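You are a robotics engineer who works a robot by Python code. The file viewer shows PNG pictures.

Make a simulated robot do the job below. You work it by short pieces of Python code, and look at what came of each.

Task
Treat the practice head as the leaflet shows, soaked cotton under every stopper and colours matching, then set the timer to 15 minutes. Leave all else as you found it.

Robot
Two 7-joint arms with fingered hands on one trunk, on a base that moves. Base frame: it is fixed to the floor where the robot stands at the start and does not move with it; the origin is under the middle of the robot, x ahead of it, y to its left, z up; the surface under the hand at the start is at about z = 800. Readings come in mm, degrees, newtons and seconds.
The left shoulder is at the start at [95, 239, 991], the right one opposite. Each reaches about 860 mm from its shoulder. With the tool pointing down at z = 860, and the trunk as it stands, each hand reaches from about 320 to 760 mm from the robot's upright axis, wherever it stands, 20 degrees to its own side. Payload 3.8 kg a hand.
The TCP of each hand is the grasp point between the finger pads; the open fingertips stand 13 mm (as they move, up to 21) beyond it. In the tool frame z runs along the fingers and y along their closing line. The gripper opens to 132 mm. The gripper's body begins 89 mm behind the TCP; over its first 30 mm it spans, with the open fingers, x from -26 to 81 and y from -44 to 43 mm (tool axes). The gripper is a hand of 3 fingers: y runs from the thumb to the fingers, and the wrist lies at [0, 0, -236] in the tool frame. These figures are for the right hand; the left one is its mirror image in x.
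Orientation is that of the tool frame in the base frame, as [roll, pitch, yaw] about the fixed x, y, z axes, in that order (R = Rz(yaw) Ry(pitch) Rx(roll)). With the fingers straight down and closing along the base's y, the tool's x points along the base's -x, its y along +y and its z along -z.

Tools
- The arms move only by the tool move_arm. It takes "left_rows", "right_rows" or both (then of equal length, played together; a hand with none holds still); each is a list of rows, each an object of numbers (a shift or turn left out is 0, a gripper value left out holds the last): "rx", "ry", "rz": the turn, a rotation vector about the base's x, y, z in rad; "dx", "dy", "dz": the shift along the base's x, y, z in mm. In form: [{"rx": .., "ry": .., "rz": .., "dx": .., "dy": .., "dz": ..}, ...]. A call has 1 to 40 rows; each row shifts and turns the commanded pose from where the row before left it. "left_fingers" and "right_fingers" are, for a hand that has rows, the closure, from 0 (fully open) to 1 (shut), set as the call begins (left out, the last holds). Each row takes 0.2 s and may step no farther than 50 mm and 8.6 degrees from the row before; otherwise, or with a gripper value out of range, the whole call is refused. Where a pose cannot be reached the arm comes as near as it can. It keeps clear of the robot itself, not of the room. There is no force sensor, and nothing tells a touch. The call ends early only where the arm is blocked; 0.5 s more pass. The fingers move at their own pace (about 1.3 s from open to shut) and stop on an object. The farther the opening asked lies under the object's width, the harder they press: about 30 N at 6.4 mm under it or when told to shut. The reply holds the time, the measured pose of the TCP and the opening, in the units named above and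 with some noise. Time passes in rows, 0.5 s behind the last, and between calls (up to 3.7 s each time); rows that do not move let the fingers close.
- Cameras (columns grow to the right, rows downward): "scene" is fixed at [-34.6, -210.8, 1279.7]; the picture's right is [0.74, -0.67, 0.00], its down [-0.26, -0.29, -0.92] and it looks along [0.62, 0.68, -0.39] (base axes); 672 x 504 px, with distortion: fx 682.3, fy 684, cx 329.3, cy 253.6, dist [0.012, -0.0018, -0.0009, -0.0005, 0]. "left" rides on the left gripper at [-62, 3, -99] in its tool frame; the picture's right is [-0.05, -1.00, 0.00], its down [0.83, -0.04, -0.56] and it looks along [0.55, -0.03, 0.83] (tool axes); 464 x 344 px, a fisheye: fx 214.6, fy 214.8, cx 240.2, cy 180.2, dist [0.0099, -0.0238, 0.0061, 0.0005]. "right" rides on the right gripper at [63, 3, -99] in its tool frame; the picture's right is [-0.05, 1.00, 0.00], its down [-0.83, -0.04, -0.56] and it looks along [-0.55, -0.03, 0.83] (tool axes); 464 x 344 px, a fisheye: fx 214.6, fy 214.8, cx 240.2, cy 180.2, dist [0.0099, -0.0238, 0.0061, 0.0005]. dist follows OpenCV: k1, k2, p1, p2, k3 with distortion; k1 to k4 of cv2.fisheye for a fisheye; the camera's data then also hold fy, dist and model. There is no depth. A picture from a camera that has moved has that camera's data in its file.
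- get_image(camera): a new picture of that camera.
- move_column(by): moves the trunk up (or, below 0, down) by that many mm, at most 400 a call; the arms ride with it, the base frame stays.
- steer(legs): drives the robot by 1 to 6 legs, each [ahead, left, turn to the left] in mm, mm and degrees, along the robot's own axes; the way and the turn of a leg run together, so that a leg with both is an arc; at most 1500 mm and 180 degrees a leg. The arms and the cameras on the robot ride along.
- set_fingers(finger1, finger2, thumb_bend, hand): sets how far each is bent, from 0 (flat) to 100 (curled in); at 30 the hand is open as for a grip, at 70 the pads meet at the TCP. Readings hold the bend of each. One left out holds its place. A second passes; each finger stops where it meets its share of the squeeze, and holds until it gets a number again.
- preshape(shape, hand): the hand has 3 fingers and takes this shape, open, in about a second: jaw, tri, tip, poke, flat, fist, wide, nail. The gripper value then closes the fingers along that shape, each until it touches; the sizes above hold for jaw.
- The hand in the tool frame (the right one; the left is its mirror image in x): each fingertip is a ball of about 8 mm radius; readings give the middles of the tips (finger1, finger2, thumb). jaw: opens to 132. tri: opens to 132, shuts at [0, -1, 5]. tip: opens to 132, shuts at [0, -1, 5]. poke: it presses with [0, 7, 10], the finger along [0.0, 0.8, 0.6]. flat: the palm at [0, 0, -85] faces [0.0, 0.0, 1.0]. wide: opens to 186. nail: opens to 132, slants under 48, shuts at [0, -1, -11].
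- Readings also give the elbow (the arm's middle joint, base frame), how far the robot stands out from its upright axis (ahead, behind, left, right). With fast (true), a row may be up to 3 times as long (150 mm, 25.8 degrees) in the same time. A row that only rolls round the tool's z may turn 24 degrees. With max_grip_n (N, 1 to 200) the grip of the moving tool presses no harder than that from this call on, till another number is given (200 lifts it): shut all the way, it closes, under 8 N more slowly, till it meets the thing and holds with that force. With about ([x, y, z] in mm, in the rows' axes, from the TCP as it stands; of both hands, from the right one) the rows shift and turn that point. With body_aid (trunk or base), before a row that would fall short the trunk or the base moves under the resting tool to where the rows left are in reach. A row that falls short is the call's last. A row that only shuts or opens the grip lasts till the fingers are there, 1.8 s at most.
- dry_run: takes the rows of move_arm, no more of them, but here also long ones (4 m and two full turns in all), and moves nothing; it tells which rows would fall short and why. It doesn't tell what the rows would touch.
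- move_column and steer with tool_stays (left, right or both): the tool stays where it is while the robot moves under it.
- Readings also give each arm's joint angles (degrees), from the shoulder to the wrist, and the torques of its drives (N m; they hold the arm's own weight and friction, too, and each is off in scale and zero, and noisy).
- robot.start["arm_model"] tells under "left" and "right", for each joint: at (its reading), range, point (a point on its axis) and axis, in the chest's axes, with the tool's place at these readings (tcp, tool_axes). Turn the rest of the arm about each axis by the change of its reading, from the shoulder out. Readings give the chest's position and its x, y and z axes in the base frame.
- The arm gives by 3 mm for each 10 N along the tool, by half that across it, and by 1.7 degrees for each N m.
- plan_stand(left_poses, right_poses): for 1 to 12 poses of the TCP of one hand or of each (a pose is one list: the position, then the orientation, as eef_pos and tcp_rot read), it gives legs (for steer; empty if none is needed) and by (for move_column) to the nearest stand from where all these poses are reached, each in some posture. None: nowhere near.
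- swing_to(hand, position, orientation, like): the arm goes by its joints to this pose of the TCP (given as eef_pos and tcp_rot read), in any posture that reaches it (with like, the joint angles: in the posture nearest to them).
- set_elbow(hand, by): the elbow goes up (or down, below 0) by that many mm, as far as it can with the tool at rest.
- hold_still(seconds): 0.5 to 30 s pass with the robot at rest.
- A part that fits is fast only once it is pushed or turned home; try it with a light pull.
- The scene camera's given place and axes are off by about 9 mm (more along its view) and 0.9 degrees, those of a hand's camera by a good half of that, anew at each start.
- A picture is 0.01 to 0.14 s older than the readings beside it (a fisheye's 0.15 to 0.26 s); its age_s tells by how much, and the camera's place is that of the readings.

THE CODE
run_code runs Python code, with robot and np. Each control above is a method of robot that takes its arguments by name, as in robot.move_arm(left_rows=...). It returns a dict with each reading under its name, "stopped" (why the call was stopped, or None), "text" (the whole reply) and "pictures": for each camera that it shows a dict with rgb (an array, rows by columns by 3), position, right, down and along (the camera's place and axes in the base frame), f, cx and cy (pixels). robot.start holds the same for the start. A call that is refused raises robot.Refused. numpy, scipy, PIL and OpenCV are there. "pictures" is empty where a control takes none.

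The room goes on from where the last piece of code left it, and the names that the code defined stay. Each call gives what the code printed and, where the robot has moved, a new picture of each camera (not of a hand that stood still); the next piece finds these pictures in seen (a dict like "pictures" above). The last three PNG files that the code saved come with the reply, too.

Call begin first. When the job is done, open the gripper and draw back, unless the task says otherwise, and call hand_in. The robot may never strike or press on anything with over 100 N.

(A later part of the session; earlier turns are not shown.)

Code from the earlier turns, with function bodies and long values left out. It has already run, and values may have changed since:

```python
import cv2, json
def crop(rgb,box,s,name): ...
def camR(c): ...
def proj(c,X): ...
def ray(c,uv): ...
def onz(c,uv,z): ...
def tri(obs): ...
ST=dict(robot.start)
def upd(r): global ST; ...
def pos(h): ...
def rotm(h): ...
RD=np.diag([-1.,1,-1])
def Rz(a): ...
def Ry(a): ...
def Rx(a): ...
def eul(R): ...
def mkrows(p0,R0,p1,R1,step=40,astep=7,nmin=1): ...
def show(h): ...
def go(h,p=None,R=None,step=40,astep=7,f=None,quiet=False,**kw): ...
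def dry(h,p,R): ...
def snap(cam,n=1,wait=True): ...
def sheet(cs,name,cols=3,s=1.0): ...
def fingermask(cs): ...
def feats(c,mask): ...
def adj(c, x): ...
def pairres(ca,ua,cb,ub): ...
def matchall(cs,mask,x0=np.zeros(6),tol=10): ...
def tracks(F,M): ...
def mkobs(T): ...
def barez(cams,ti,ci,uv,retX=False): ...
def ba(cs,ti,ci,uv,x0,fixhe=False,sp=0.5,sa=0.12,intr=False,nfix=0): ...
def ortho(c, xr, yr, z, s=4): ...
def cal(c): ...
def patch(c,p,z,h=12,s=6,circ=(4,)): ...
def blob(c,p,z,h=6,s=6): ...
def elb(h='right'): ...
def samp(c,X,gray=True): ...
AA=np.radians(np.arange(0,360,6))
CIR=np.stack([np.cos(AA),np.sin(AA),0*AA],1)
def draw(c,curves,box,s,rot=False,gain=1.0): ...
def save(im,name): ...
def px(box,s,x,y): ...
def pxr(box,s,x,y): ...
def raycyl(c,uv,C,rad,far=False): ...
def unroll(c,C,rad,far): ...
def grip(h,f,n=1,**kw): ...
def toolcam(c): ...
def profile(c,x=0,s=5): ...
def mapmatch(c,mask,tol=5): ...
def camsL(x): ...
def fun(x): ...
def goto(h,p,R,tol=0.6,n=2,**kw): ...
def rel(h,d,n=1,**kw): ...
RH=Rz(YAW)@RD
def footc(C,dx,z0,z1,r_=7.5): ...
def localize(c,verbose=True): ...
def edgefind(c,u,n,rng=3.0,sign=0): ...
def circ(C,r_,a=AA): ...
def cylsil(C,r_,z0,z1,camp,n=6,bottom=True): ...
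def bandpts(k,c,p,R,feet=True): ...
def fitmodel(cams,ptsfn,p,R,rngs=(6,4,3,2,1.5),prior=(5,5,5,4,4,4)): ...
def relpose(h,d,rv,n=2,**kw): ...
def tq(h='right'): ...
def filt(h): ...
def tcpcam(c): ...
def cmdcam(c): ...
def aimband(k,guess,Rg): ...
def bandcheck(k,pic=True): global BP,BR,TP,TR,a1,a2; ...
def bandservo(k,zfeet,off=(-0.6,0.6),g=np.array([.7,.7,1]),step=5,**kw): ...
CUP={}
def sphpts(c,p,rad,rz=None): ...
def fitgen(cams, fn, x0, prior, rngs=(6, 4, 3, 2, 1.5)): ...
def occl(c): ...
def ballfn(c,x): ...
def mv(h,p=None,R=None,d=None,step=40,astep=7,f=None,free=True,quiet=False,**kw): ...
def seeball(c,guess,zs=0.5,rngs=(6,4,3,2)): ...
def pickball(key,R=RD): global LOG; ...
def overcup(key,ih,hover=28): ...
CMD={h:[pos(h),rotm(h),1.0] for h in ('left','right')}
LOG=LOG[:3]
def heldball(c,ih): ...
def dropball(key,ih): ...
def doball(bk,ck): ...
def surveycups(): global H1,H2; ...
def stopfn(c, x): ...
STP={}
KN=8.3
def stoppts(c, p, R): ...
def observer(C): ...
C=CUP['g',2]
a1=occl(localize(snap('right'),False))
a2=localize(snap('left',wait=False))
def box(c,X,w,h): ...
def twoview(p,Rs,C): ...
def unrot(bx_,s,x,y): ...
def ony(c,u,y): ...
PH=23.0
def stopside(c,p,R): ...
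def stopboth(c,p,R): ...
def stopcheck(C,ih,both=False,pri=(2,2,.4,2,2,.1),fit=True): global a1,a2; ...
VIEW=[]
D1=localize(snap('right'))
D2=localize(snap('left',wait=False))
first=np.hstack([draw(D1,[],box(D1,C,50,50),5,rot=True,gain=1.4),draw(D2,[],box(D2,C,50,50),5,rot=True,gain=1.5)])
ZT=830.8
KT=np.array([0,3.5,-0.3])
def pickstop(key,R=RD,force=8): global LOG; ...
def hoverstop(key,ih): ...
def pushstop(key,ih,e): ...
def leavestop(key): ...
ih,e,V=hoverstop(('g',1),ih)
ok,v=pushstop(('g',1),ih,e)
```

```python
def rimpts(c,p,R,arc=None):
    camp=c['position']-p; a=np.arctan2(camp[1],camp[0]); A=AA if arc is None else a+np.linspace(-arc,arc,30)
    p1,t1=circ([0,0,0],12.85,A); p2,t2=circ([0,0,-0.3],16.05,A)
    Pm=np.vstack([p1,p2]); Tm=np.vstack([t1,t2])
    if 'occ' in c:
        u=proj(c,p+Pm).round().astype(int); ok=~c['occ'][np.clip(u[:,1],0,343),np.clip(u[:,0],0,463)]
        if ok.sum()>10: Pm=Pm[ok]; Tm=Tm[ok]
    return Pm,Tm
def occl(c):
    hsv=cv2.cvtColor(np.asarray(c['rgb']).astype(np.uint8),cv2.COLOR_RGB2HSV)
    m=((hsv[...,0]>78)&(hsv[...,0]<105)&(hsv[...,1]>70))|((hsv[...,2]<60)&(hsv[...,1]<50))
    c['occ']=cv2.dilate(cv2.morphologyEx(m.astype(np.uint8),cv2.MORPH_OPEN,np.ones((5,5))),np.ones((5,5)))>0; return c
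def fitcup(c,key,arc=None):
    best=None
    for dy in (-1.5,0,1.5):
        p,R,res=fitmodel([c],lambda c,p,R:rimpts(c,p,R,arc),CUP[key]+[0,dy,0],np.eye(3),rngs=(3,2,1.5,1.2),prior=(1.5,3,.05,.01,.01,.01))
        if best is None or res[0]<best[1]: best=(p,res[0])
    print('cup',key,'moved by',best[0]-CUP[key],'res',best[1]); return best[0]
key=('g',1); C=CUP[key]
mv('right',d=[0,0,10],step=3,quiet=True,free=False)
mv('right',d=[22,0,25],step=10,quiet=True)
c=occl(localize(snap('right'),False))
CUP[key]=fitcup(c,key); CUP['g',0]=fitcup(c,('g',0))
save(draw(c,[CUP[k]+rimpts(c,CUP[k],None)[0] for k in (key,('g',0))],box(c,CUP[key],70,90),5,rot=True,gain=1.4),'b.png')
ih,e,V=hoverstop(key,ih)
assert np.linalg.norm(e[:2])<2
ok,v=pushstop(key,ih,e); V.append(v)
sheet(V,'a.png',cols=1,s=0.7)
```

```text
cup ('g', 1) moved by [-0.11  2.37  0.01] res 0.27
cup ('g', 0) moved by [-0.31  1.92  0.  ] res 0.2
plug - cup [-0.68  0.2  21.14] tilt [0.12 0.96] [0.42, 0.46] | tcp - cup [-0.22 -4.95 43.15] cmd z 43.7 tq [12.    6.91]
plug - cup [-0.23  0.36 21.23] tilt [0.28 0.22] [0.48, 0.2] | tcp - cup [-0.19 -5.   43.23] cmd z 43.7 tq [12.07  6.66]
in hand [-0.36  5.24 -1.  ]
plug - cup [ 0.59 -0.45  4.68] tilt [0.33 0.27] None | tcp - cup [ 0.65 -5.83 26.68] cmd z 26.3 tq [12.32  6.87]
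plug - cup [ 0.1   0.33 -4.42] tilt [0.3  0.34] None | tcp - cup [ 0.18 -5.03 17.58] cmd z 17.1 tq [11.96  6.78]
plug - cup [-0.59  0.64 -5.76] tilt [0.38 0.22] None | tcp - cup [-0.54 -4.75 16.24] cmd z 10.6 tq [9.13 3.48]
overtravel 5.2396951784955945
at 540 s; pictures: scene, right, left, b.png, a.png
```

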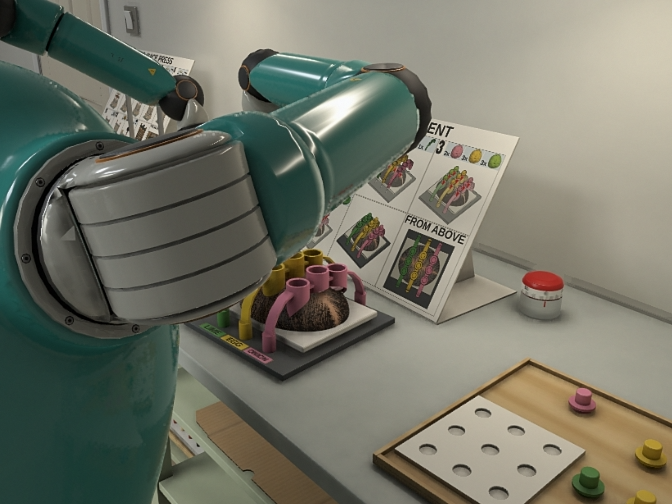

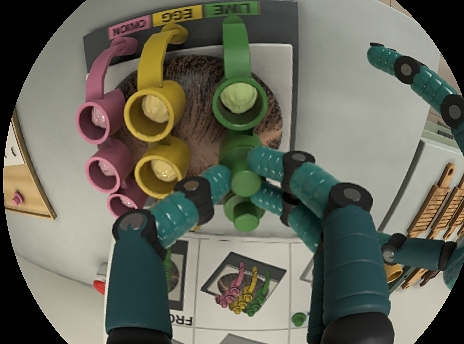

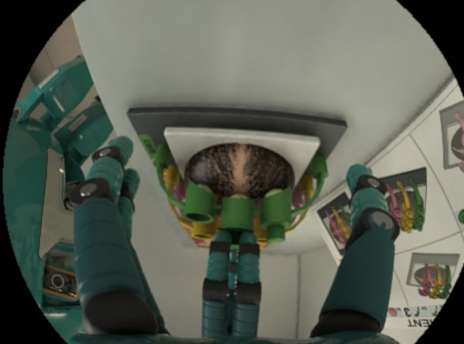

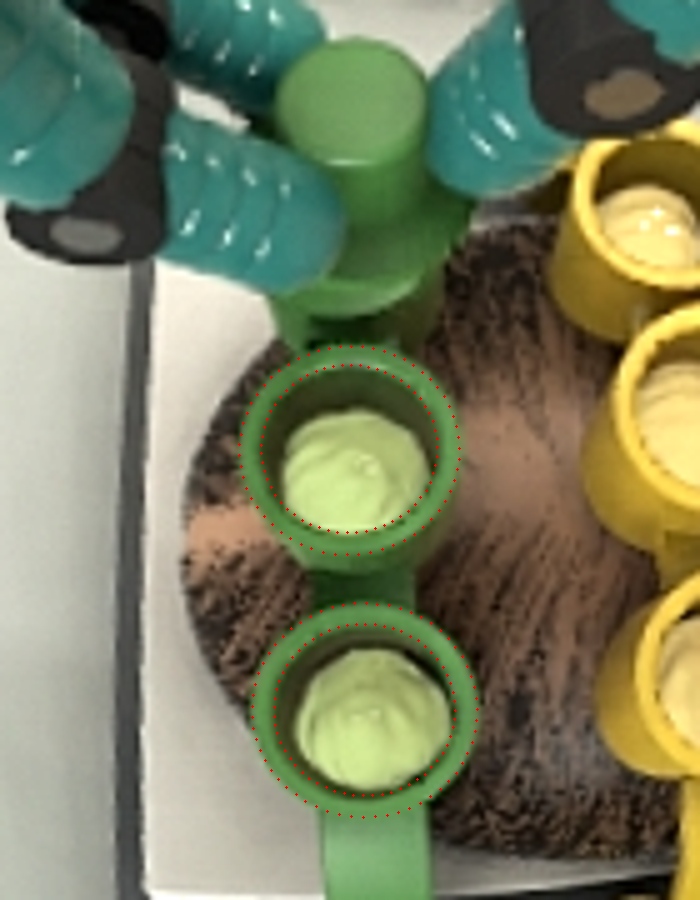

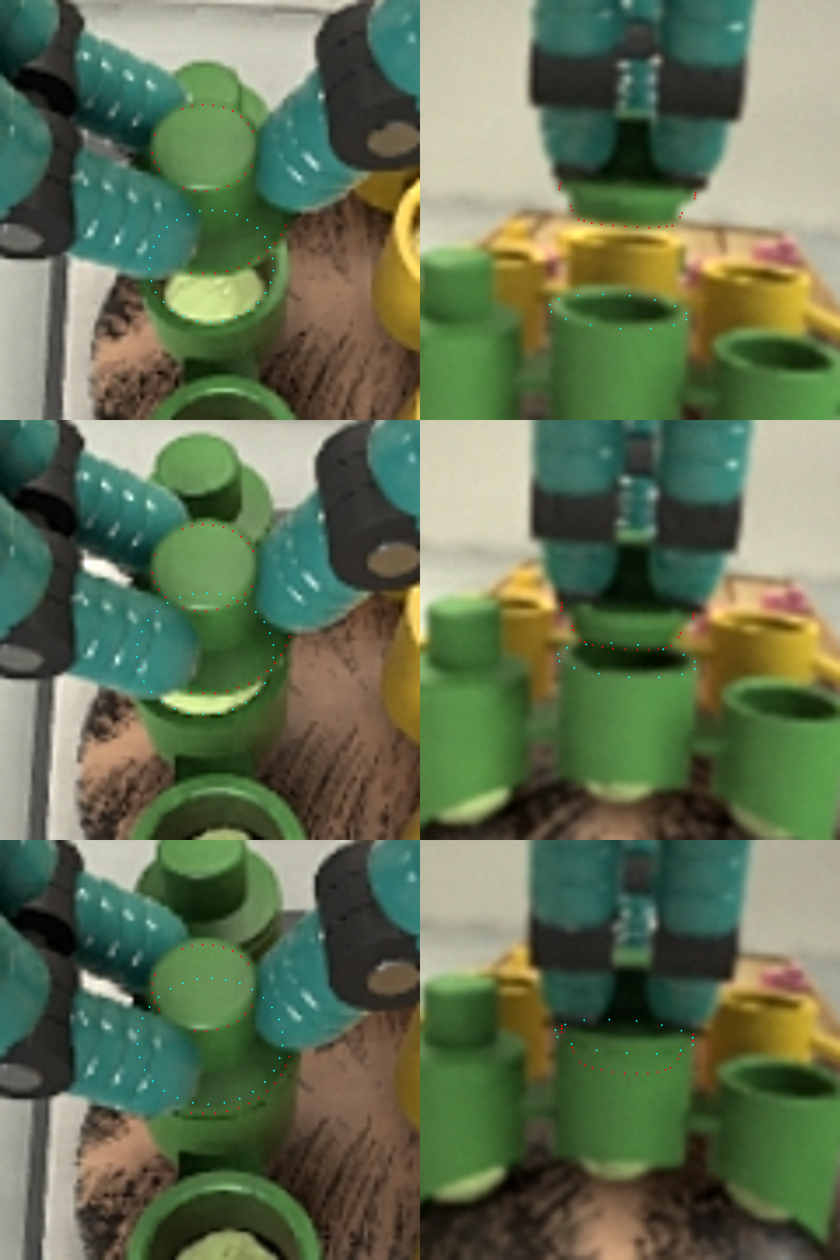

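```python
def pulltest(key,ih,dy=0):
    C=CUP[key]
    p,Rs,_=stopcheck(C,ih,fit=False); v0=draw(a2,[],box(a2,C,60,40),5,rot=True,gain=1.5)
    mv('right',d=[0,0,3.3],step=1.1,quiet=True,free=False); p,Rs,_=stopcheck(C,ih,fit=False); v1=draw(a2,[],box(a2,C,60,40),5,rot=True,gain=1.5)
    mv('right',d=[0,dy,-3.3],step=1.2,quiet=True,free=False)
    mv('right',d=[0,0,-3],step=1.5,quiet=True,free=False); p,Rs,_=stopcheck(C,ih,fit=False)
    mv('right',d=[0,0,3],step=1.5,quiet=True,free=False)
    return np.hstack([v0,v1])
v=pulltest(key,ih,-3.5); save(v,'b.png')
v=leavestop(key); save(v,'a.png')
def lookcup(key):
    C=CUP[key]; mv('right',[C[0]+45,C[1]-4,960],RH,quiet=True)
    c=occl(localize(snap('right'),False)); CUP[key]=fitcup(c,key)
    return draw(c,[CUP[key]+rimpts(c,CUP[key],None)[0]],box(c,CUP[key],50,50),6,rot=True,gain=1.4)
CUP['g',0][1]-=3
save(lookcup(('g',0)),'c.png')
```

```text
plug - cup [-0.44  0.83 -5.31] tilt [0.2  0.31] None | tcp - cup [-0.36 -4.49 16.7 ] cmd z 15.1 tq [11.37  6.16]
plug - cup [ 0.64  0.79 -3.58] tilt [0.27 0.28] None | tcp - cup [ 0.71 -4.57 18.43] cmd z 18.4 tq [12.06  7.14]
plug - cup [-0.34 -2.44 -5.73] tilt [0.63 0.15] None | tcp - cup [-0.31 -7.94 16.24] cmd z 12.1 tq [9.16 3.23]
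w 27.3 tips [[12.6, 22.8, 5.5], [-12.6, 23.2, 5.8], [0.2, -20.4, 4.0]] bend [61.0, 61.0, 63.0]
cup ('g', 0) moved by [-0.27  1.79  0.  ] res 0.23
at 550 s; pictures: scene, right, b.png, a.png, c.png
```

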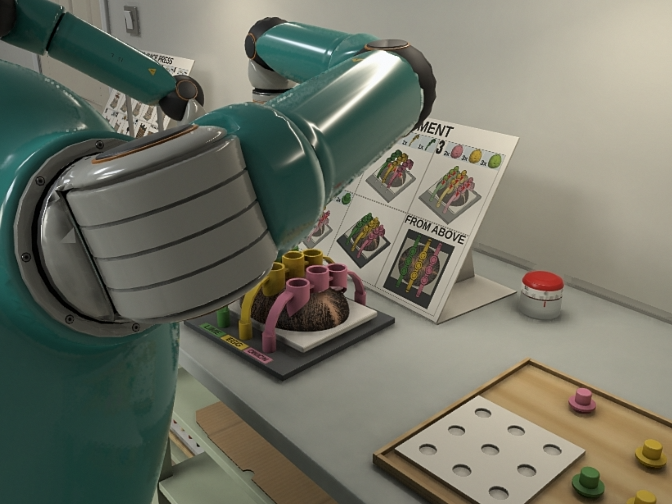

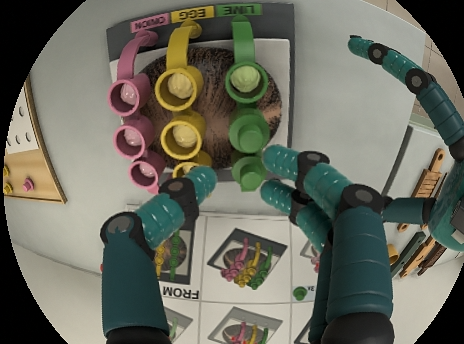

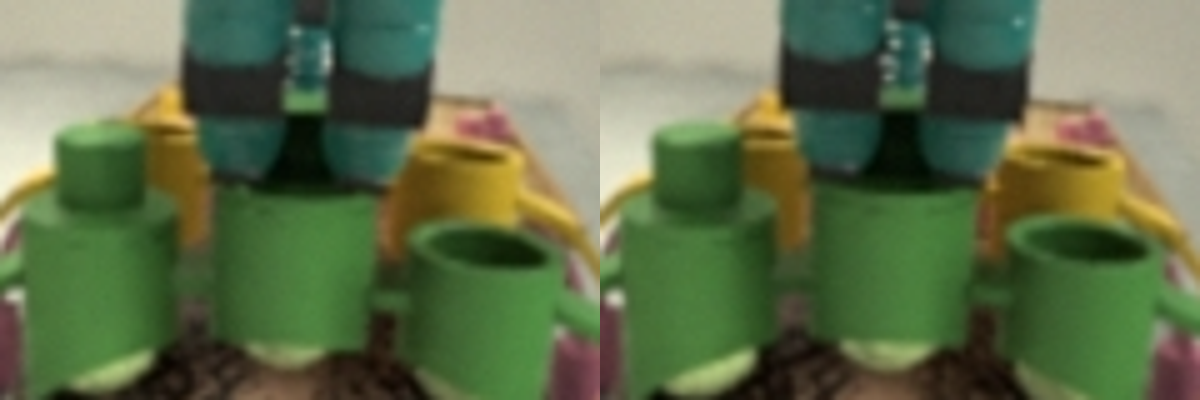

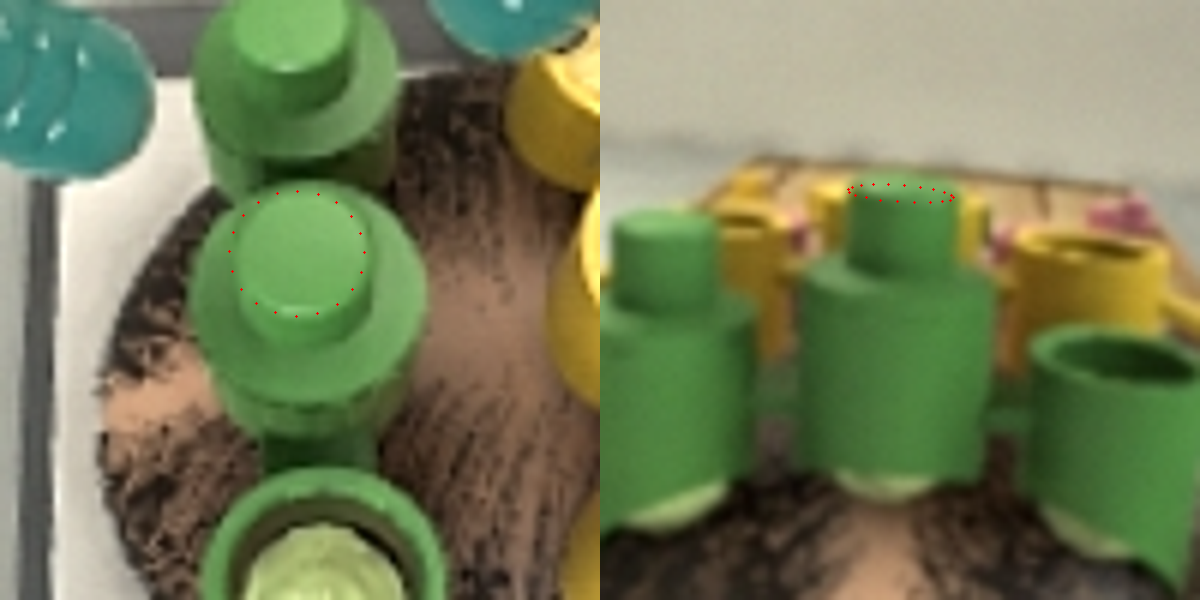

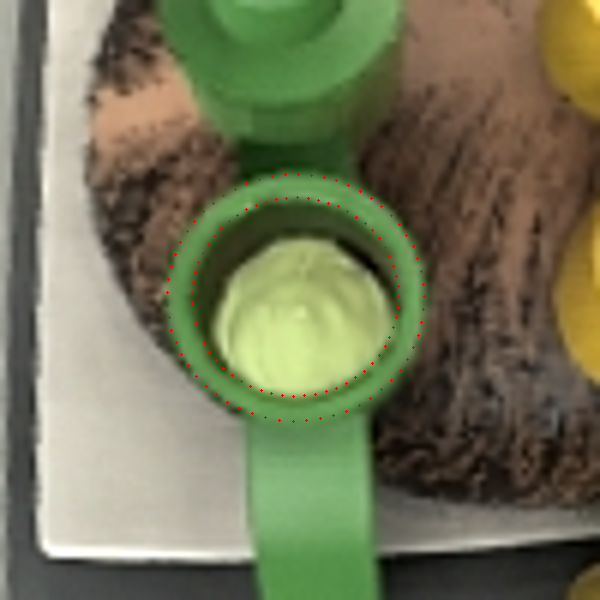

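```python
def hoverstop(key,ih):
    C=CUP[key]; t=C-RH@ih[0]
    if abs(CMD['right'][0][1]-C[1])>20:
        mv('right',[CMD['right'][0][0],CMD['right'][0][1],975],quiet=True)
        mv('right',[t[0]+25,t[1],975],RH,step=35,quiet=True)
    mv('right',[t[0]+25,t[1],960],RH,step=15,quiet=True)
    observer(C)
    c=occl(localize(snap('right'),False)); CUP[key]=C=fitcup(c,key); t=C-RH@ih[0]
    V=[draw(c,[C+rimpts(c,C,None)[0]],box(c,C,60,60),5,rot=True,gain=1.4)]
    mv('right',[t[0],t[1],960],RH,step=25,quiet=True)
    mv('right',[t[0],t[1],t[2]+PH+26],step=15,quiet=True)
    p,Rs,ih=stopcheck(C,ih,True,pri=(2,2,1,2,2,.1)); p,Rs,ih=stopcheck(C,ih,True,pri=(1,1,.7,1.5,1.5,.1)); print('in hand',ih[0])
    V.append(twoview(p,Rs,C))
    e=C-(p+Rs@[0,0,-PH]); assert np.linalg.norm(e[:2])<6
    mv('right',d=[e[0],e[1],-3],step=7,quiet=True)
    mv('right',d=[0,0,e[2]+7],step=7,quiet=True)
    p,Rs,_=stopcheck(C,ih,fit=False)
    return ih,C-(p+Rs@[0,0,-PH]),V
def dostop(sk,key,pull=True):
    global ih,V
    mv('right',[560,320,975],RD,quiet=True)
    ih=pickstop(sk)
    assert 5<ST['right_gripper_width']<16
    ih,e,V=hoverstop(key,ih)
    assert np.linalg.norm(e[:2])<2.2
    ok,v=pushstop(key,ih,e)
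    rows=[np.hstack(V)]
    if not ok:
        mv('right',d=[0,0,10],step=3,quiet=True,free=False)
        save(np.vstack([rows[0],np.hstack([v,np.zeros((600,600,3),np.uint8)])]),'a.png'); raise RuntimeError('caught')
    pv=pulltest(key,ih); pv=cv2.resize(pv,(1200,400)); pv=np.vstack([pv,np.zeros((200,1200,3),np.uint8)])
    lv=leavestop(key)
    rows.append(np.hstack([pv,lv[:,600:]]))
    return cv2.resize(np.vstack(rows),None,fx=.7,fy=.7,interpolation=cv2.INTER_AREA)
save(dostop(('g',0),('g',0)),'a.png')
```

```text
stopper [535.12  17.15 830.84] [0.4] w 27.4
at grasp, off by [-1.69  2.19  0.05] [0.37]
w 6.6 tips [[12.4, 12.7, 5.9], [-11.7, 10.9, 6.1], [0.3, -14.5, 5.3]] bend [67.0, 68.0, 67.0]
held [ 1.39  3.78 -0.51] [-2.73  2.91 -0.07] [0.29] w 6.9 [[12.2, 12.3, 4.2], [-11.7, 10.9, 6.1], [0.1, -13.7, 4.0]]
cup ('g', 0) moved by [ 0.04 -0.06  0.01] res 0.17
plug - cup [ 1.75  0.73 24.04] tilt [-2.74  0.53] [0.34, 0.15] | tcp - cup [ 2.12 -1.68 48.25] cmd z 48.5 tq [11.7   7.27]
plug - cup [ 2.03  0.47 24.11] tilt [-2.96  0.02] [0.31, 0.17] | tcp - cup [ 2.21 -1.87 48.25] cmd z 48.5 tq [11.48  7.28]
in hand [0.04 3.53 1.18]
plug - cup [-0.47  0.13  3.96] tilt [-3.   0.1] None | tcp - cup [-0.26 -2.19 28.1 ] cmd z 28.3 tq [11.54  7.06]
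plug - cup [-0.31 -1.34 -3.18] tilt [-2.98  0.04] None | tcp - cup [-0.13 -3.67 20.96] cmd z 19.8 tq [11.31  7.05]
plug - cup [-0.27 -0.58 -7.07] tilt [-2.83 -0.06] None | tcp - cup [-0.12 -2.98 17.06] cmd z 13.3 tq [9.23 4.71]
plug - cup [-0.13 -0.89 -7.16] tilt [-2.75 -0.03] None | tcp - cup [ 0.03 -3.32 16.96] cmd z 11.8 tq [8.69 3.84]
overtravel 5.324975274050075
plug - cup [-0.15 -1.43 -6.59] tilt [-2.9   0.01] None | tcp - cup [ 0.03 -3.8  17.55] cmd z 16.3 tq [10.64  6.29]
plug - cup [-0.13 -1.54 -5.11] tilt [-2.99  0.03] None | tcp - cup [ 0.05 -3.86 19.03] cmd z 19.6 tq [11.79  7.61]
plug - cup [-0.66 -0.94 -7.03] tilt [-2.81  0.  ] None | tcp - cup [-0.48 -3.34 17.1 ] cmd z 13.3 tq [9.29 4.26]
w 25.4 tips [[12.6, 21.6, 4.7], [-11.5, 21.7, 5.0], [0.3, -21.7, 3.8]] bend [62.0, 61.0, 63.0]
at 587 s; pictures: scene, right, left, a.png
```

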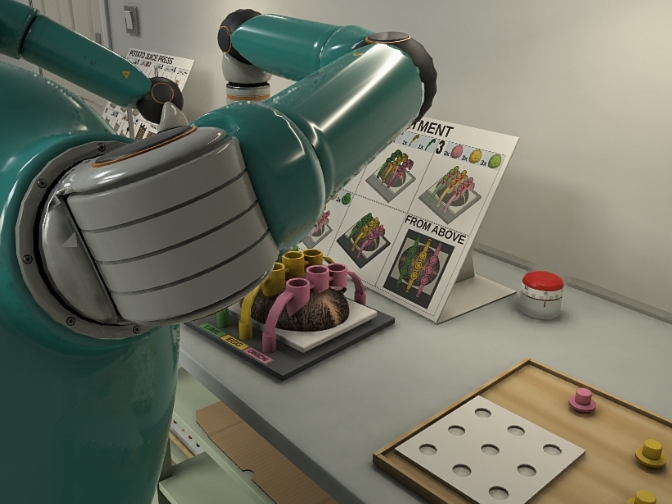

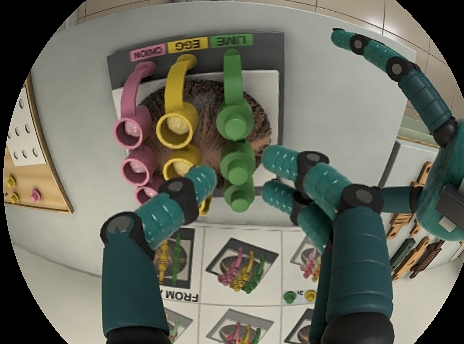

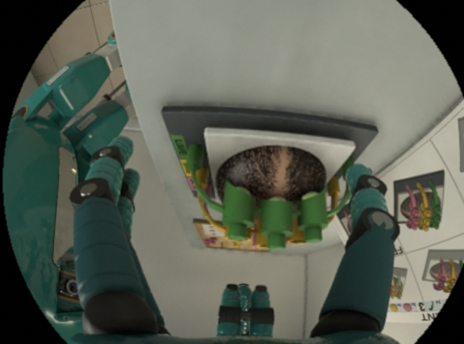

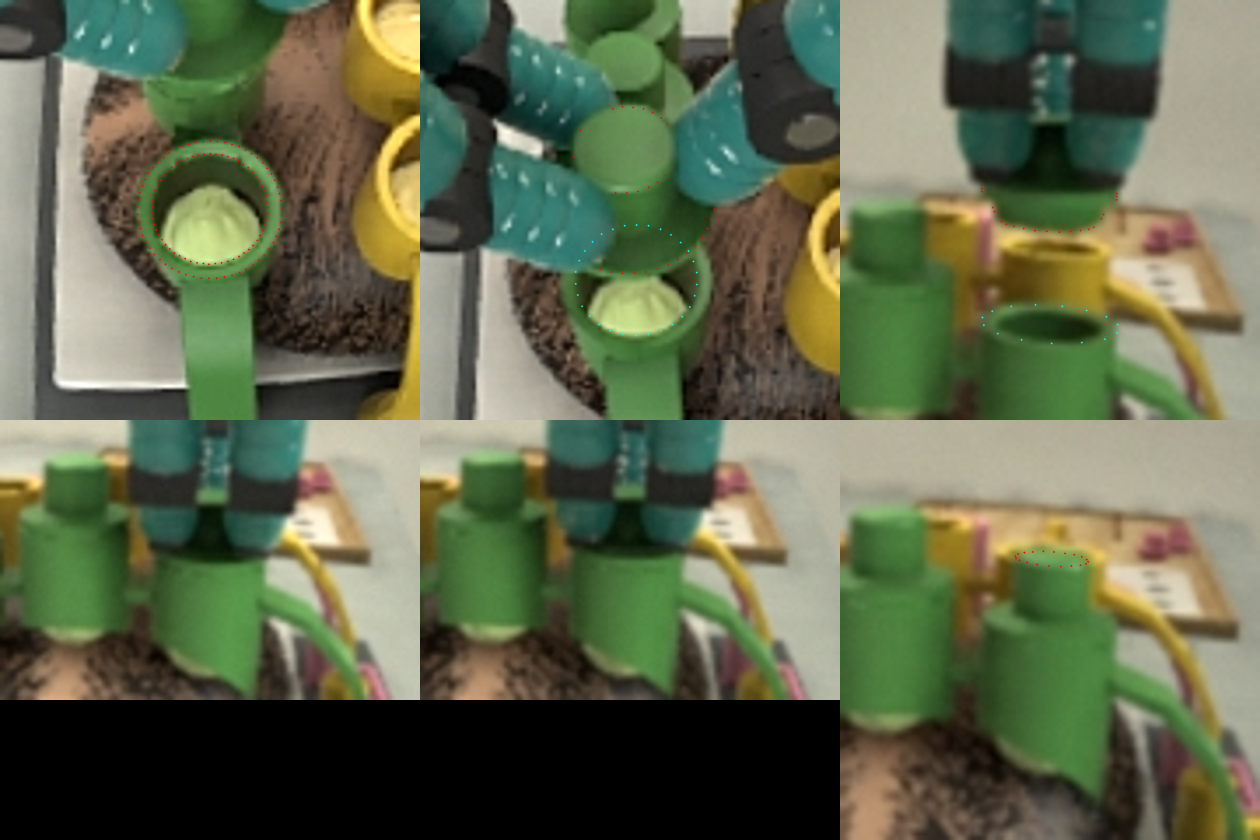

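```python
def observer(C): mv('left',[C[0]-5,max(C[1]+100,610),918],Rx(-28)@Rz(93)@RD,quiet=True)
def shiftof(ca,cb,X,h=10):
    u=proj(ca,X)[0].round().astype(int); A=np.asarray(ca['rgb']).astype(np.float32); B_=np.asarray(cb['rgb']).astype(np.float32)
    up=lambda im:cv2.resize(im,None,fx=8,fy=8,interpolation=cv2.INTER_CUBIC)
    t=up(A[u[1]-h:u[1]+h,u[0]-h:u[0]+h]); s_=up(B_[u[1]-h-5:u[1]+h+5,u[0]-h-5:u[0]+h+5])
    m=cv2.matchTemplate(s_,t,cv2.TM_CCOEFF_NORMED); j=np.unravel_index(m.argmax(),m.shape); return np.array([j[1]-40,j[0]-40])/8
def pulltest(key,ih,dy=0):
    C=CUP[key]; k=key[0]; other=CUP[k,0] if key[1]==1 else CUP[k,1]
    p,Rs,_=stopcheck(C,ih,fit=False); ca=a1; la=a2; v0=draw(a1,[],box(a1,C,100,66),3,rot=True,gain=1.4)
    mv('right',d=[0,0,4],step=1.1,quiet=True,free=False); p,Rs,_=stopcheck(C,ih,fit=False); v1=draw(a1,[],box(ca,C,100,66),3,rot=True,gain=1.4)
    # in the holding hand's camera a band that comes along stays still, while its neighbour drops away
    nb=CUP['y' if k!='y' else 'p',key[1]]
    print('PULL: own band shifts',shiftof(ca,a1,other+[0,0,0],16),'neighbour shifts',shiftof(ca,a1,nb,14),'hand rose',round(tcpcam(a1)[0][2]-tcpcam(ca)[0][2],1))
    mv('right',d=[0,dy,-4],step=1.2,quiet=True,free=False)
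    mv('right',d=[0,0,-3],step=1.5,quiet=True,free=False); p,Rs,_=stopcheck(C,ih,fit=False)
    mv('right',d=[0,0,3],step=1.5,quiet=True,free=False)
    return np.hstack([v0,v1])
save(dostop(('y',2),('y',2)),'a.png')
```

```text
stopper [673.41 -32.48 830.83] [0.43] w 28.5
at grasp, off by [-0.61  0.17  0.06] [0.53]
w 8.9 tips [[11.4, 13.8, 4.6], [-12.1, 14.1, 4.2], [0.2, -11.2, 3.5]] bend [67.0, 66.0, 68.0]
held [ 0.48  5.5  -0.61] [-3.25 -1.24  0.04] [0.46] w 8.3 [[11.4, 14.0, 5.6], [-12.1, 14.1, 4.2], [-0.6, -9.7, 4.6]]
cup ('y', 2) moved by [0.3  0.43 0.01] res 0.24
plug - cup [ 1.42 -1.03 26.77] tilt [-3.1  -2.34] [0.19, 0.18] | tcp - cup [ 0.76 -4.89 48.98] cmd z 48.4 tq [12.37  6.84]
plug - cup [ 1.24 -1.23 26.84] tilt [-3.   -2.24] [0.21, 0.22] | tcp - cup [ 0.65 -5.11 49.  ] cmd z 48.4 tq [12.73  6.9 ]
in hand [ 0.09  5.04 -0.78]
plug - cup [ 0.86 -0.18  3.11] tilt [-3.   -2.17] None | tcp - cup [ 0.3  -4.05 25.27] cmd z 25.7 tq [12.54  7.12]
plug - cup [ 0.05 -1.15 -4.93] tilt [-2.97 -2.21] None | tcp - cup [-0.52 -5.04 17.23] cmd z 18.1 tq [12.62  6.92]
plug - cup [ 0.31 -0.69 -6.03] tilt [-2.8  -2.35] None | tcp - cup [-0.32 -4.65 16.12] cmd z 11.6 tq [9.36 3.81]
overtravel 4.955160460002048
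plug - cup [ 0.3  -0.87 -5.75] tilt [-2.98 -2.28] None | tcp - cup [-0.31 -4.76 16.41] cmd z 15.7 tq [11.36  6.05]
plug - cup [ 0.07 -1.   -4.11] tilt [-2.99 -2.23] None | tcp - cup [-0.51 -4.89 18.06] cmd z 19.7 tq [13.03  7.15]
PULL: own band shifts [ 0.25 -0.75] neighbour shifts [ 0.75 -0.75] hand rose 1.6
plug - cup [ 0.52 -0.82 -6.15] tilt [-2.87 -2.29] None | tcp - cup [-0.08 -4.75 16.01] cmd z 12.7 tq [10.23  4.77]
w 28.2 tips [[11.9, 26.5, 5.9], [-11.9, 25.3, 6.8], [0.8, -20.6, 3.7]] bend [59.0, 60.0, 62.0]
at 623 s; pictures: scene, right, left, a.png
```

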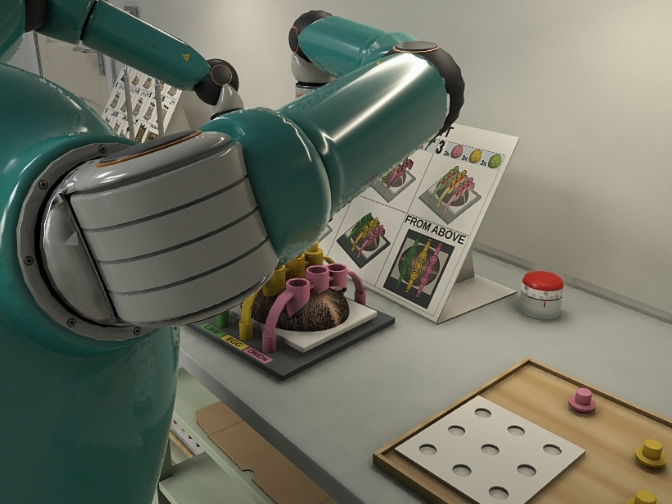

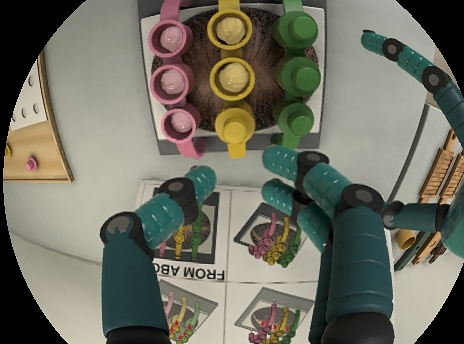

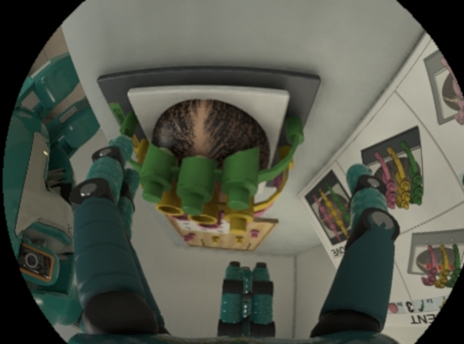

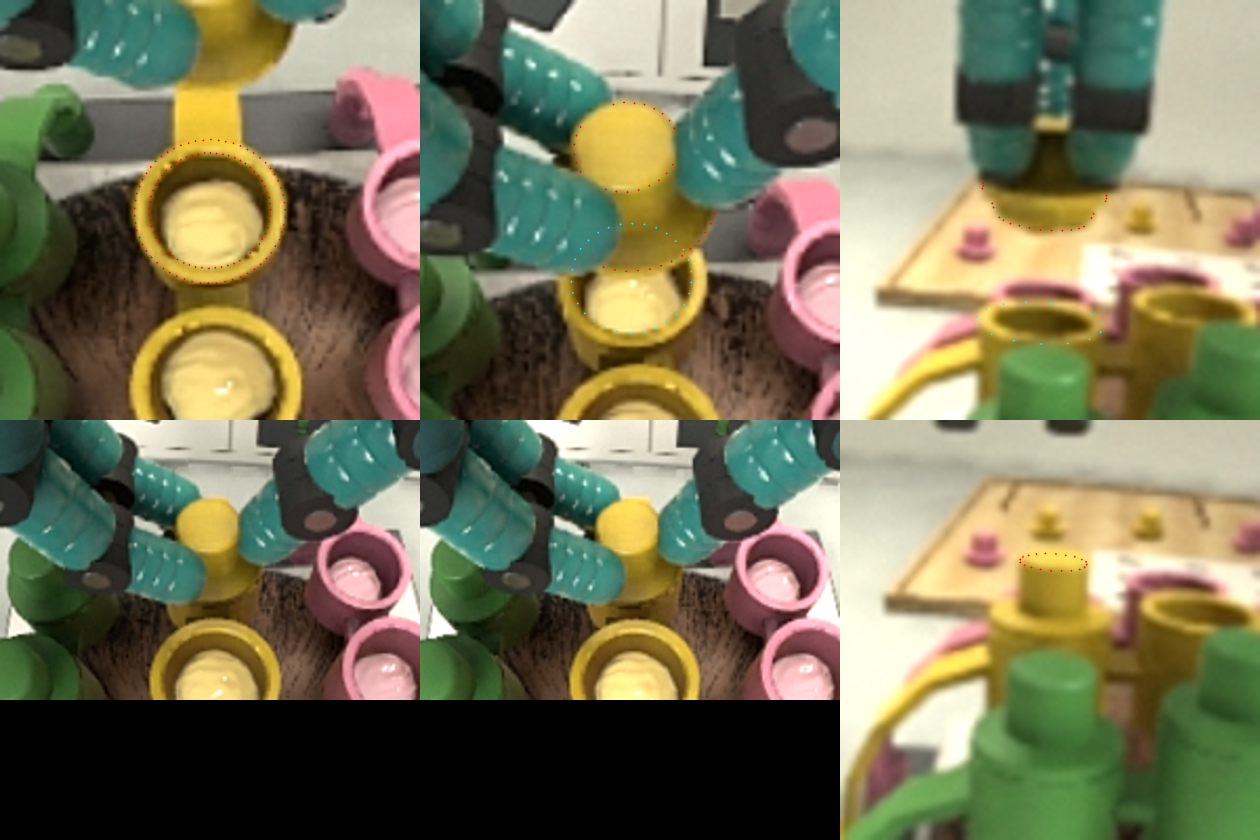

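```python
def pulltest(key,ih,dy=0):
    C=CUP[key]; k=key[0]; other=CUP[k,0] if key[1]==1 else CUP[k,1]
    p,Rs,_=stopcheck(C,ih,fit=False); ca=a1; la=a2; v0=draw(a2,[],box(la,C,60,40),5,rot=True,gain=1.4)
    mv('right',d=[0,0,5],step=1.1,quiet=True,free=False); p,Rs,_=stopcheck(C,ih,fit=False); v1=draw(a2,[],box(la,C,60,40),5,rot=True,gain=1.4)
    st=shiftof(la,a2,np.array([548,600,826.]),20)
    print('PULL: px shift of hand',shiftof(la,a2,C+[0,25,35],12)-st,'own band',shiftof(la,a2,other+[0,0,3],9)-st,'hand rose',round(tcpcam(a1)[0][2]-tcpcam(ca)[0][2],1))
    mv('right',d=[0,dy,-5],step=1.2,quiet=True,free=False)
    mv('right',d=[0,0,-3],step=1.5,quiet=True,free=False); p,Rs,_=stopcheck(C,ih,fit=False)
    mv('right',d=[0,0,3],step=1.5,quiet=True,free=False)
    return np.hstack([v0,v1])
save(dostop(('y',1),('y',1)),'a.png')
save(dostop(('y',0),('y',0)),'b.png')
```

```text
stopper [624.45  -3.38 830.83] [0.33] w 28.8
at grasp, off by [-0.15  0.14  0.07] [0.6]
w 7.6 tips [[12.0, 12.6, 6.0], [-11.7, 12.9, 6.7], [0.0, -13.9, 4.6]] bend [67.0, 67.0, 68.0]
held [ 0.56  4.24 -0.66] [-2.79  1.   -0.03] [0.34] w 7.7 [[12.3, 11.4, 5.3], [-12.6, 11.8, 6.0], [0.2, -13.1, 4.5]]
cup ('y', 1) moved by [-0.03 -0.6   0.01] res 0.2
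plug - cup [ 0.98 -3.1  24.92] tilt [-3.24  0.24] [0.43, 0.17] | tcp - cup [ 0.7  -5.75 48.1 ] cmd z 48.4 tq [12.36  7.3 ]
plug - cup [ 1.29 -3.17 25.14] tilt [-3.54 -0.53] [0.49, 0.17] | tcp - cup [ 0.69 -5.66 48.19] cmd z 48.4 tq [12.16  7.15]
in hand [-0.52  3.87  0.1 ]
plug - cup [0.45 1.32 3.6 ] tilt [-3.56 -0.5 ] None | tcp - cup [-0.13 -1.16 26.64] cmd z 27.1 tq [12.17  7.38]
plug - cup [ 0.62 -0.01 -3.87] tilt [-3.58 -0.51] None | tcp - cup [ 0.03 -2.49 19.18] cmd z 19.0 tq [12.03  7.46]
plug - cup [ 0.28  1.37 -6.67] tilt [-3.31 -0.76] None | tcp - cup [-0.4  -1.22 16.36] cmd z 12.5 tq [9.01 3.88]
plug - cup [ 0.48  0.85 -6.71] tilt [-3.25 -0.76] None | tcp - cup [-0.2  -1.77 16.32] cmd z 11.0 tq [8.47 3.32]
overtravel 5.773185668822066
plug - cup [ 0.37  0.06 -6.41] tilt [-3.55 -0.57] None | tcp - cup [-0.24 -2.43 16.63] cmd z 15.9 tq [11.1  6.4]
plug - cup [ 0.16  0.09 -2.91] tilt [-3.56 -0.54] None | tcp - cup [-0.44 -2.39 20.14] cmd z 20.9 tq [12.26  7.48]
PULL: px shift of hand [-0.25  2.62] own band [0.75 1.75] hand rose 3.5
plug - cup [ 0.18  1.28 -6.3 ] tilt [-3.25 -0.8 ] None | tcp - cup [-0.51 -1.33 16.73] cmd z 12.9 tq [8.96 3.97]
w 26.3 tips [[13.2, 20.9, 5.0], [-11.6, 21.4, 5.4], [0.7, -21.1, 3.8]] bend [62.0, 62.0, 63.0]
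stopper [540.35 -34.17 830.83] [0.34] w 28.2
at grasp, off by [1.09 0.32 0.03] [0.22]
w 9.8 tips [[12.0, 11.1, 6.1], [-11.6, 12.0, 4.5], [-0.1, -13.5, 4.3]] bend [68.0, 67.0, 67.0]
held [-0.02  4.17 -0.7 ] [-2.93  0.38 -0.01] [0.31] w 8.6 [[11.9, 10.9, 4.9], [-11.6, 12.0, 4.5], [-0.6, -13.0, 3.3]]
cup ('y', 0) moved by [-0.11 -1.06  0.01] res 0.24
plug - cup [ 3.39 -0.8  24.16] tilt [-3.75 -2.88] [0.35, 0.15] | tcp - cup [ 1.42 -3.55 47.67] cmd z 48.4 tq [11.81  7.55]
plug - cup [ 3.56 -0.71 24.28] tilt [-3.65 -2.85] [0.35, 0.17] | tcp - cup [ 1.62 -3.51 47.81] cmd z 48.4 tq [11.88  7.52]
in hand [-0.95  4.15  0.61]
plug - cup [-0.33 -0.62  5.  ] tilt [-3.7  -2.85] None | tcp - cup [-2.27 -3.4  28.53] cmd z 28.3 tq [11.65  7.49]
plug - cup [-0.66  0.04 -4.26] tilt [-3.67 -2.82] None | tcp - cup [-2.59 -2.75 19.27] cmd z 18.8 tq [11.32  7.17]
plug - cup [-0.02  0.51 -6.2 ] tilt [-3.44 -2.98] None | tcp - cup [-2.02 -2.38 17.31] cmd z 12.3 tq [8.62 3.82]
plug - cup [-0.05  0.29 -6.31] tilt [-3.34 -3.05] None | tcp - cup [-2.07 -2.64 17.2 ] cmd z 10.8 tq [7.79 3.12]
overtravel 6.164577554721177
plug - cup [ 0.   -0.66 -5.32] tilt [-3.58 -2.92] None | tcp - cup [-1.97 -3.49 18.2 ] cmd z 16.1 tq [10.31  6.41]
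plug - cup [-0.66 -0.46 -2.09] tilt [-3.66 -2.81] None | tcp - cup [-2.59 -3.26 21.44] cmd z 21.1 tq [11.56  7.77]
PULL: px shift of hand [-0.75  2.5 ] own band [-0.12  1.88] hand rose 3.2
plug - cup [-0.49  0.19 -6.13] tilt [-3.37 -3.  ] None | tcp - cup [-2.49 -2.73 17.38] cmd z 13.1 tq [8.68 3.87]
w 28.2 tips [[12.3, 22.6, 5.8], [-12.8, 23.2, 5.4], [0.0, -20.9, 3.3]] bend [61.0, 61.0, 62.0]
at 697 s; pictures: scene, right, left, a.png, b.png
```

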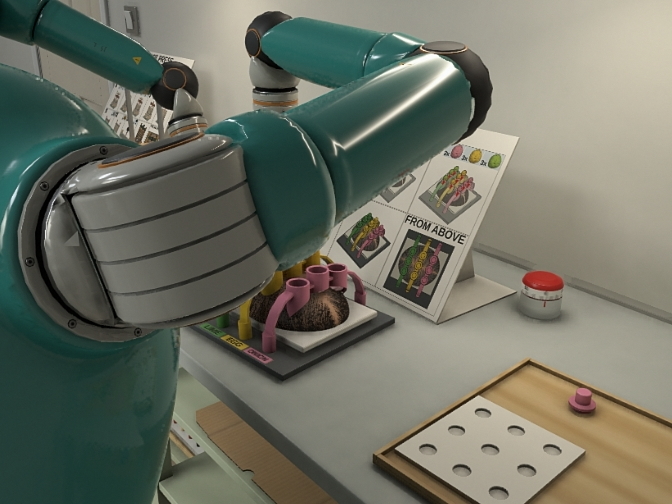

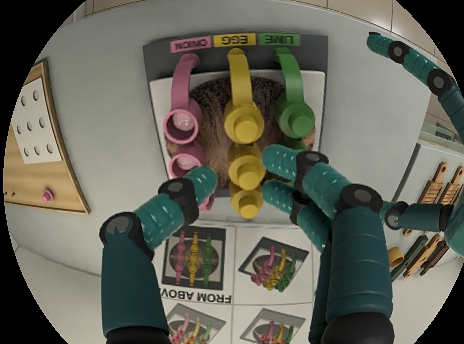

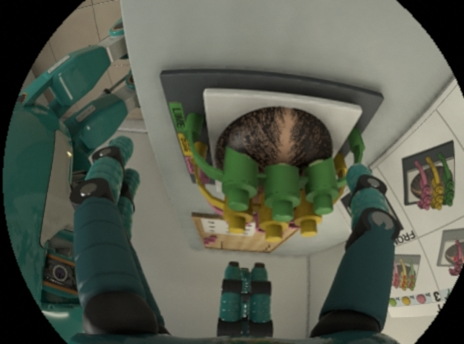

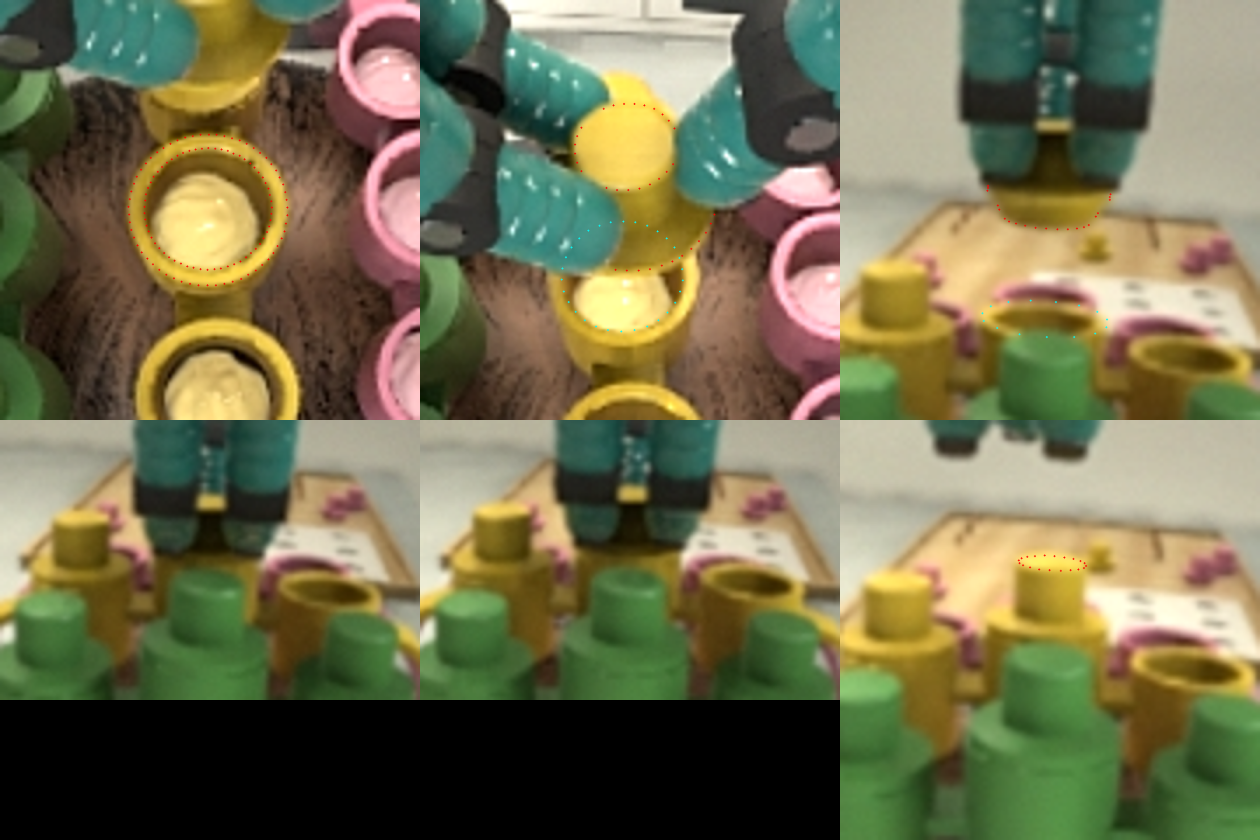

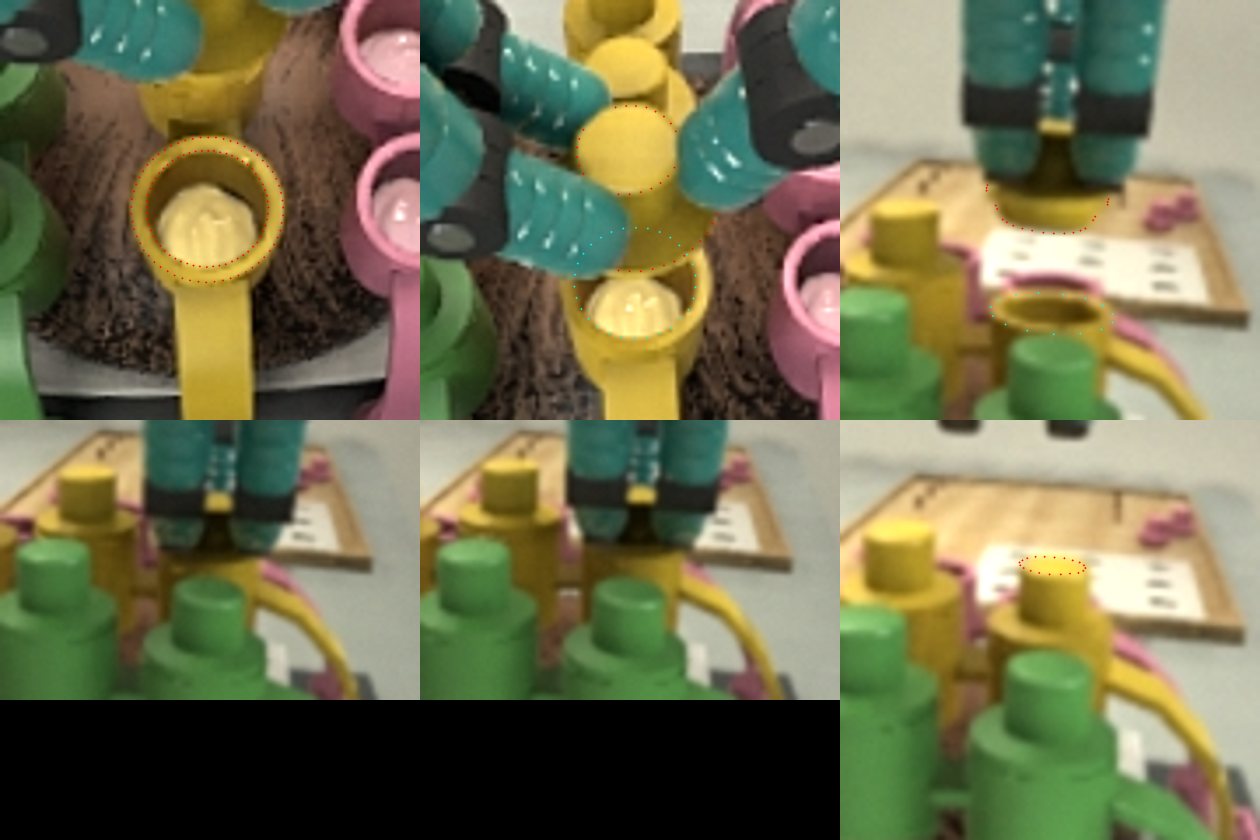

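```python
def observer(C): mv('left',[C[0]-5,600,945],Rx(-25)@Rz(93)@RD,quiet=True)
HOV=38
def hoverstop(key,ih):
    C=CUP[key]; t=C-RH@ih[0]
    if abs(CMD['right'][0][1]-C[1])>20:
        mv('right',[CMD['right'][0][0],CMD['right'][0][1],975],quiet=True)
        mv('right',[t[0]+25,t[1],975],RH,step=35,quiet=True)
    mv('right',[t[0]+25,t[1],962],RH,step=15,quiet=True)
    observer(C)
    c=occl(localize(snap('right'),False)); CUP[key]=C=fitcup(c,key); t=C-RH@ih[0]
    V=[draw(c,[C+rimpts(c,C,None)[0]],box(c,C,60,60),5,rot=True,gain=1.4)]
    mv('right',[t[0],t[1],t[2]+PH+HOV],RH,step=15,quiet=True)
    p,Rs,ih=stopcheck(C,ih,True,pri=(2,2,1,2,2,.1)); p,Rs,ih=stopcheck(C,ih,True,pri=(1,1,.7,1.5,1.5,.1)); print('in hand',ih[0])
    V.append(twoview(p,Rs,C))
    e=C-(p+Rs@[0,0,-PH]); assert np.linalg.norm(e[:2])<6
    mv('right',d=[e[0],e[1],-3],step=7,quiet=True)
    mv('right',d=[0,0,e[2]+7],step=7,quiet=True)
    p,Rs,_=stopcheck(C,ih,fit=False)
    return ih,C-(p+Rs@[0,0,-PH]),V
save(dostop(('p',2),('p',2)),'a.png')
```

```text
stopper [661.03  93.61 830.81] [0.26] w 28.4
at grasp, off by [-1.03  0.47  0.06] [0.52]
w 7.7 tips [[12.6, 9.7, 5.8], [-12.4, 12.6, 6.2], [-0.6, -14.9, 4.4]] bend [68.0, 67.0, 66.0]
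held [ 0.22  3.42 -0.55] [-2.01  1.64 -0.03] [0.22] w 6.0 [[12.6, 9.7, 5.8], [-12.4, 12.6, 6.2], [0.5, -14.1, 4.3]]
cup ('p', 2) moved by [ 0.18 -0.04  0.  ] res 0.18
plug - cup [ 1.8  -0.47 36.72] tilt [-2.39 -0.07] [0.37, 0.15] | tcp - cup [ 1.13 -2.96 60.3 ] cmd z 60.6 tq [12.42  7.37]
plug - cup [ 1.85 -0.56 36.68] tilt [-2.46 -0.51] [0.38, 0.15] | tcp - cup [ 1.09 -3.01 60.12] cmd z 60.6 tq [12.53  7.28]
in hand [-0.68  3.4   0.46]
plug - cup [ 0.73 -0.39  4.02] tilt [-2.36 -0.5 ] None | tcp - cup [-0.03 -2.88 27.46] cmd z 28.1 tq [12.8  7.5]
plug - cup [-0.04  0.42 -4.3 ] tilt [-2.44 -0.46] None | tcp - cup [-0.79 -2.05 19.14] cmd z 19.6 tq [12.83  7.48]
plug - cup [-0.03  0.95 -6.85] tilt [-2.19 -0.71] None | tcp - cup [-0.87 -1.62 16.57] cmd z 13.1 tq [10.1   4.68]
plug - cup [-0.25  1.5  -7.19] tilt [-2.15 -0.83] None | tcp - cup [-1.14 -1.09 16.23] cmd z 11.6 tq [8.56 3.31]
overtravel 5.297984852565037
plug - cup [-0.21  0.9  -6.34] tilt [-2.34 -0.52] None | tcp - cup [-0.97 -1.61 17.1 ] cmd z 16.1 tq [11.57  6.33]
plug - cup [-0.33  0.46 -3.42] tilt [-2.44 -0.59] None | tcp - cup [-1.12 -2.01 20.02] cmd z 21.1 tq [12.74  7.39]
PULL: px shift of hand [0.12 2.25] own band [0.12 0.12] hand rose 2.9
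plug - cup [-0.13  0.53 -6.91] tilt [-2.21 -0.71] None | tcp - cup [-0.97 -2.03 16.52] cmd z 13.1 tq [9.99 4.61]
w 26.4 tips [[11.9, 21.8, 4.8], [-12.0, 21.3, 4.8], [1.0, -20.7, 3.8]] bend [62.0, 62.0, 62.0]
at 734 s; pictures: scene, right, left, a.png
```

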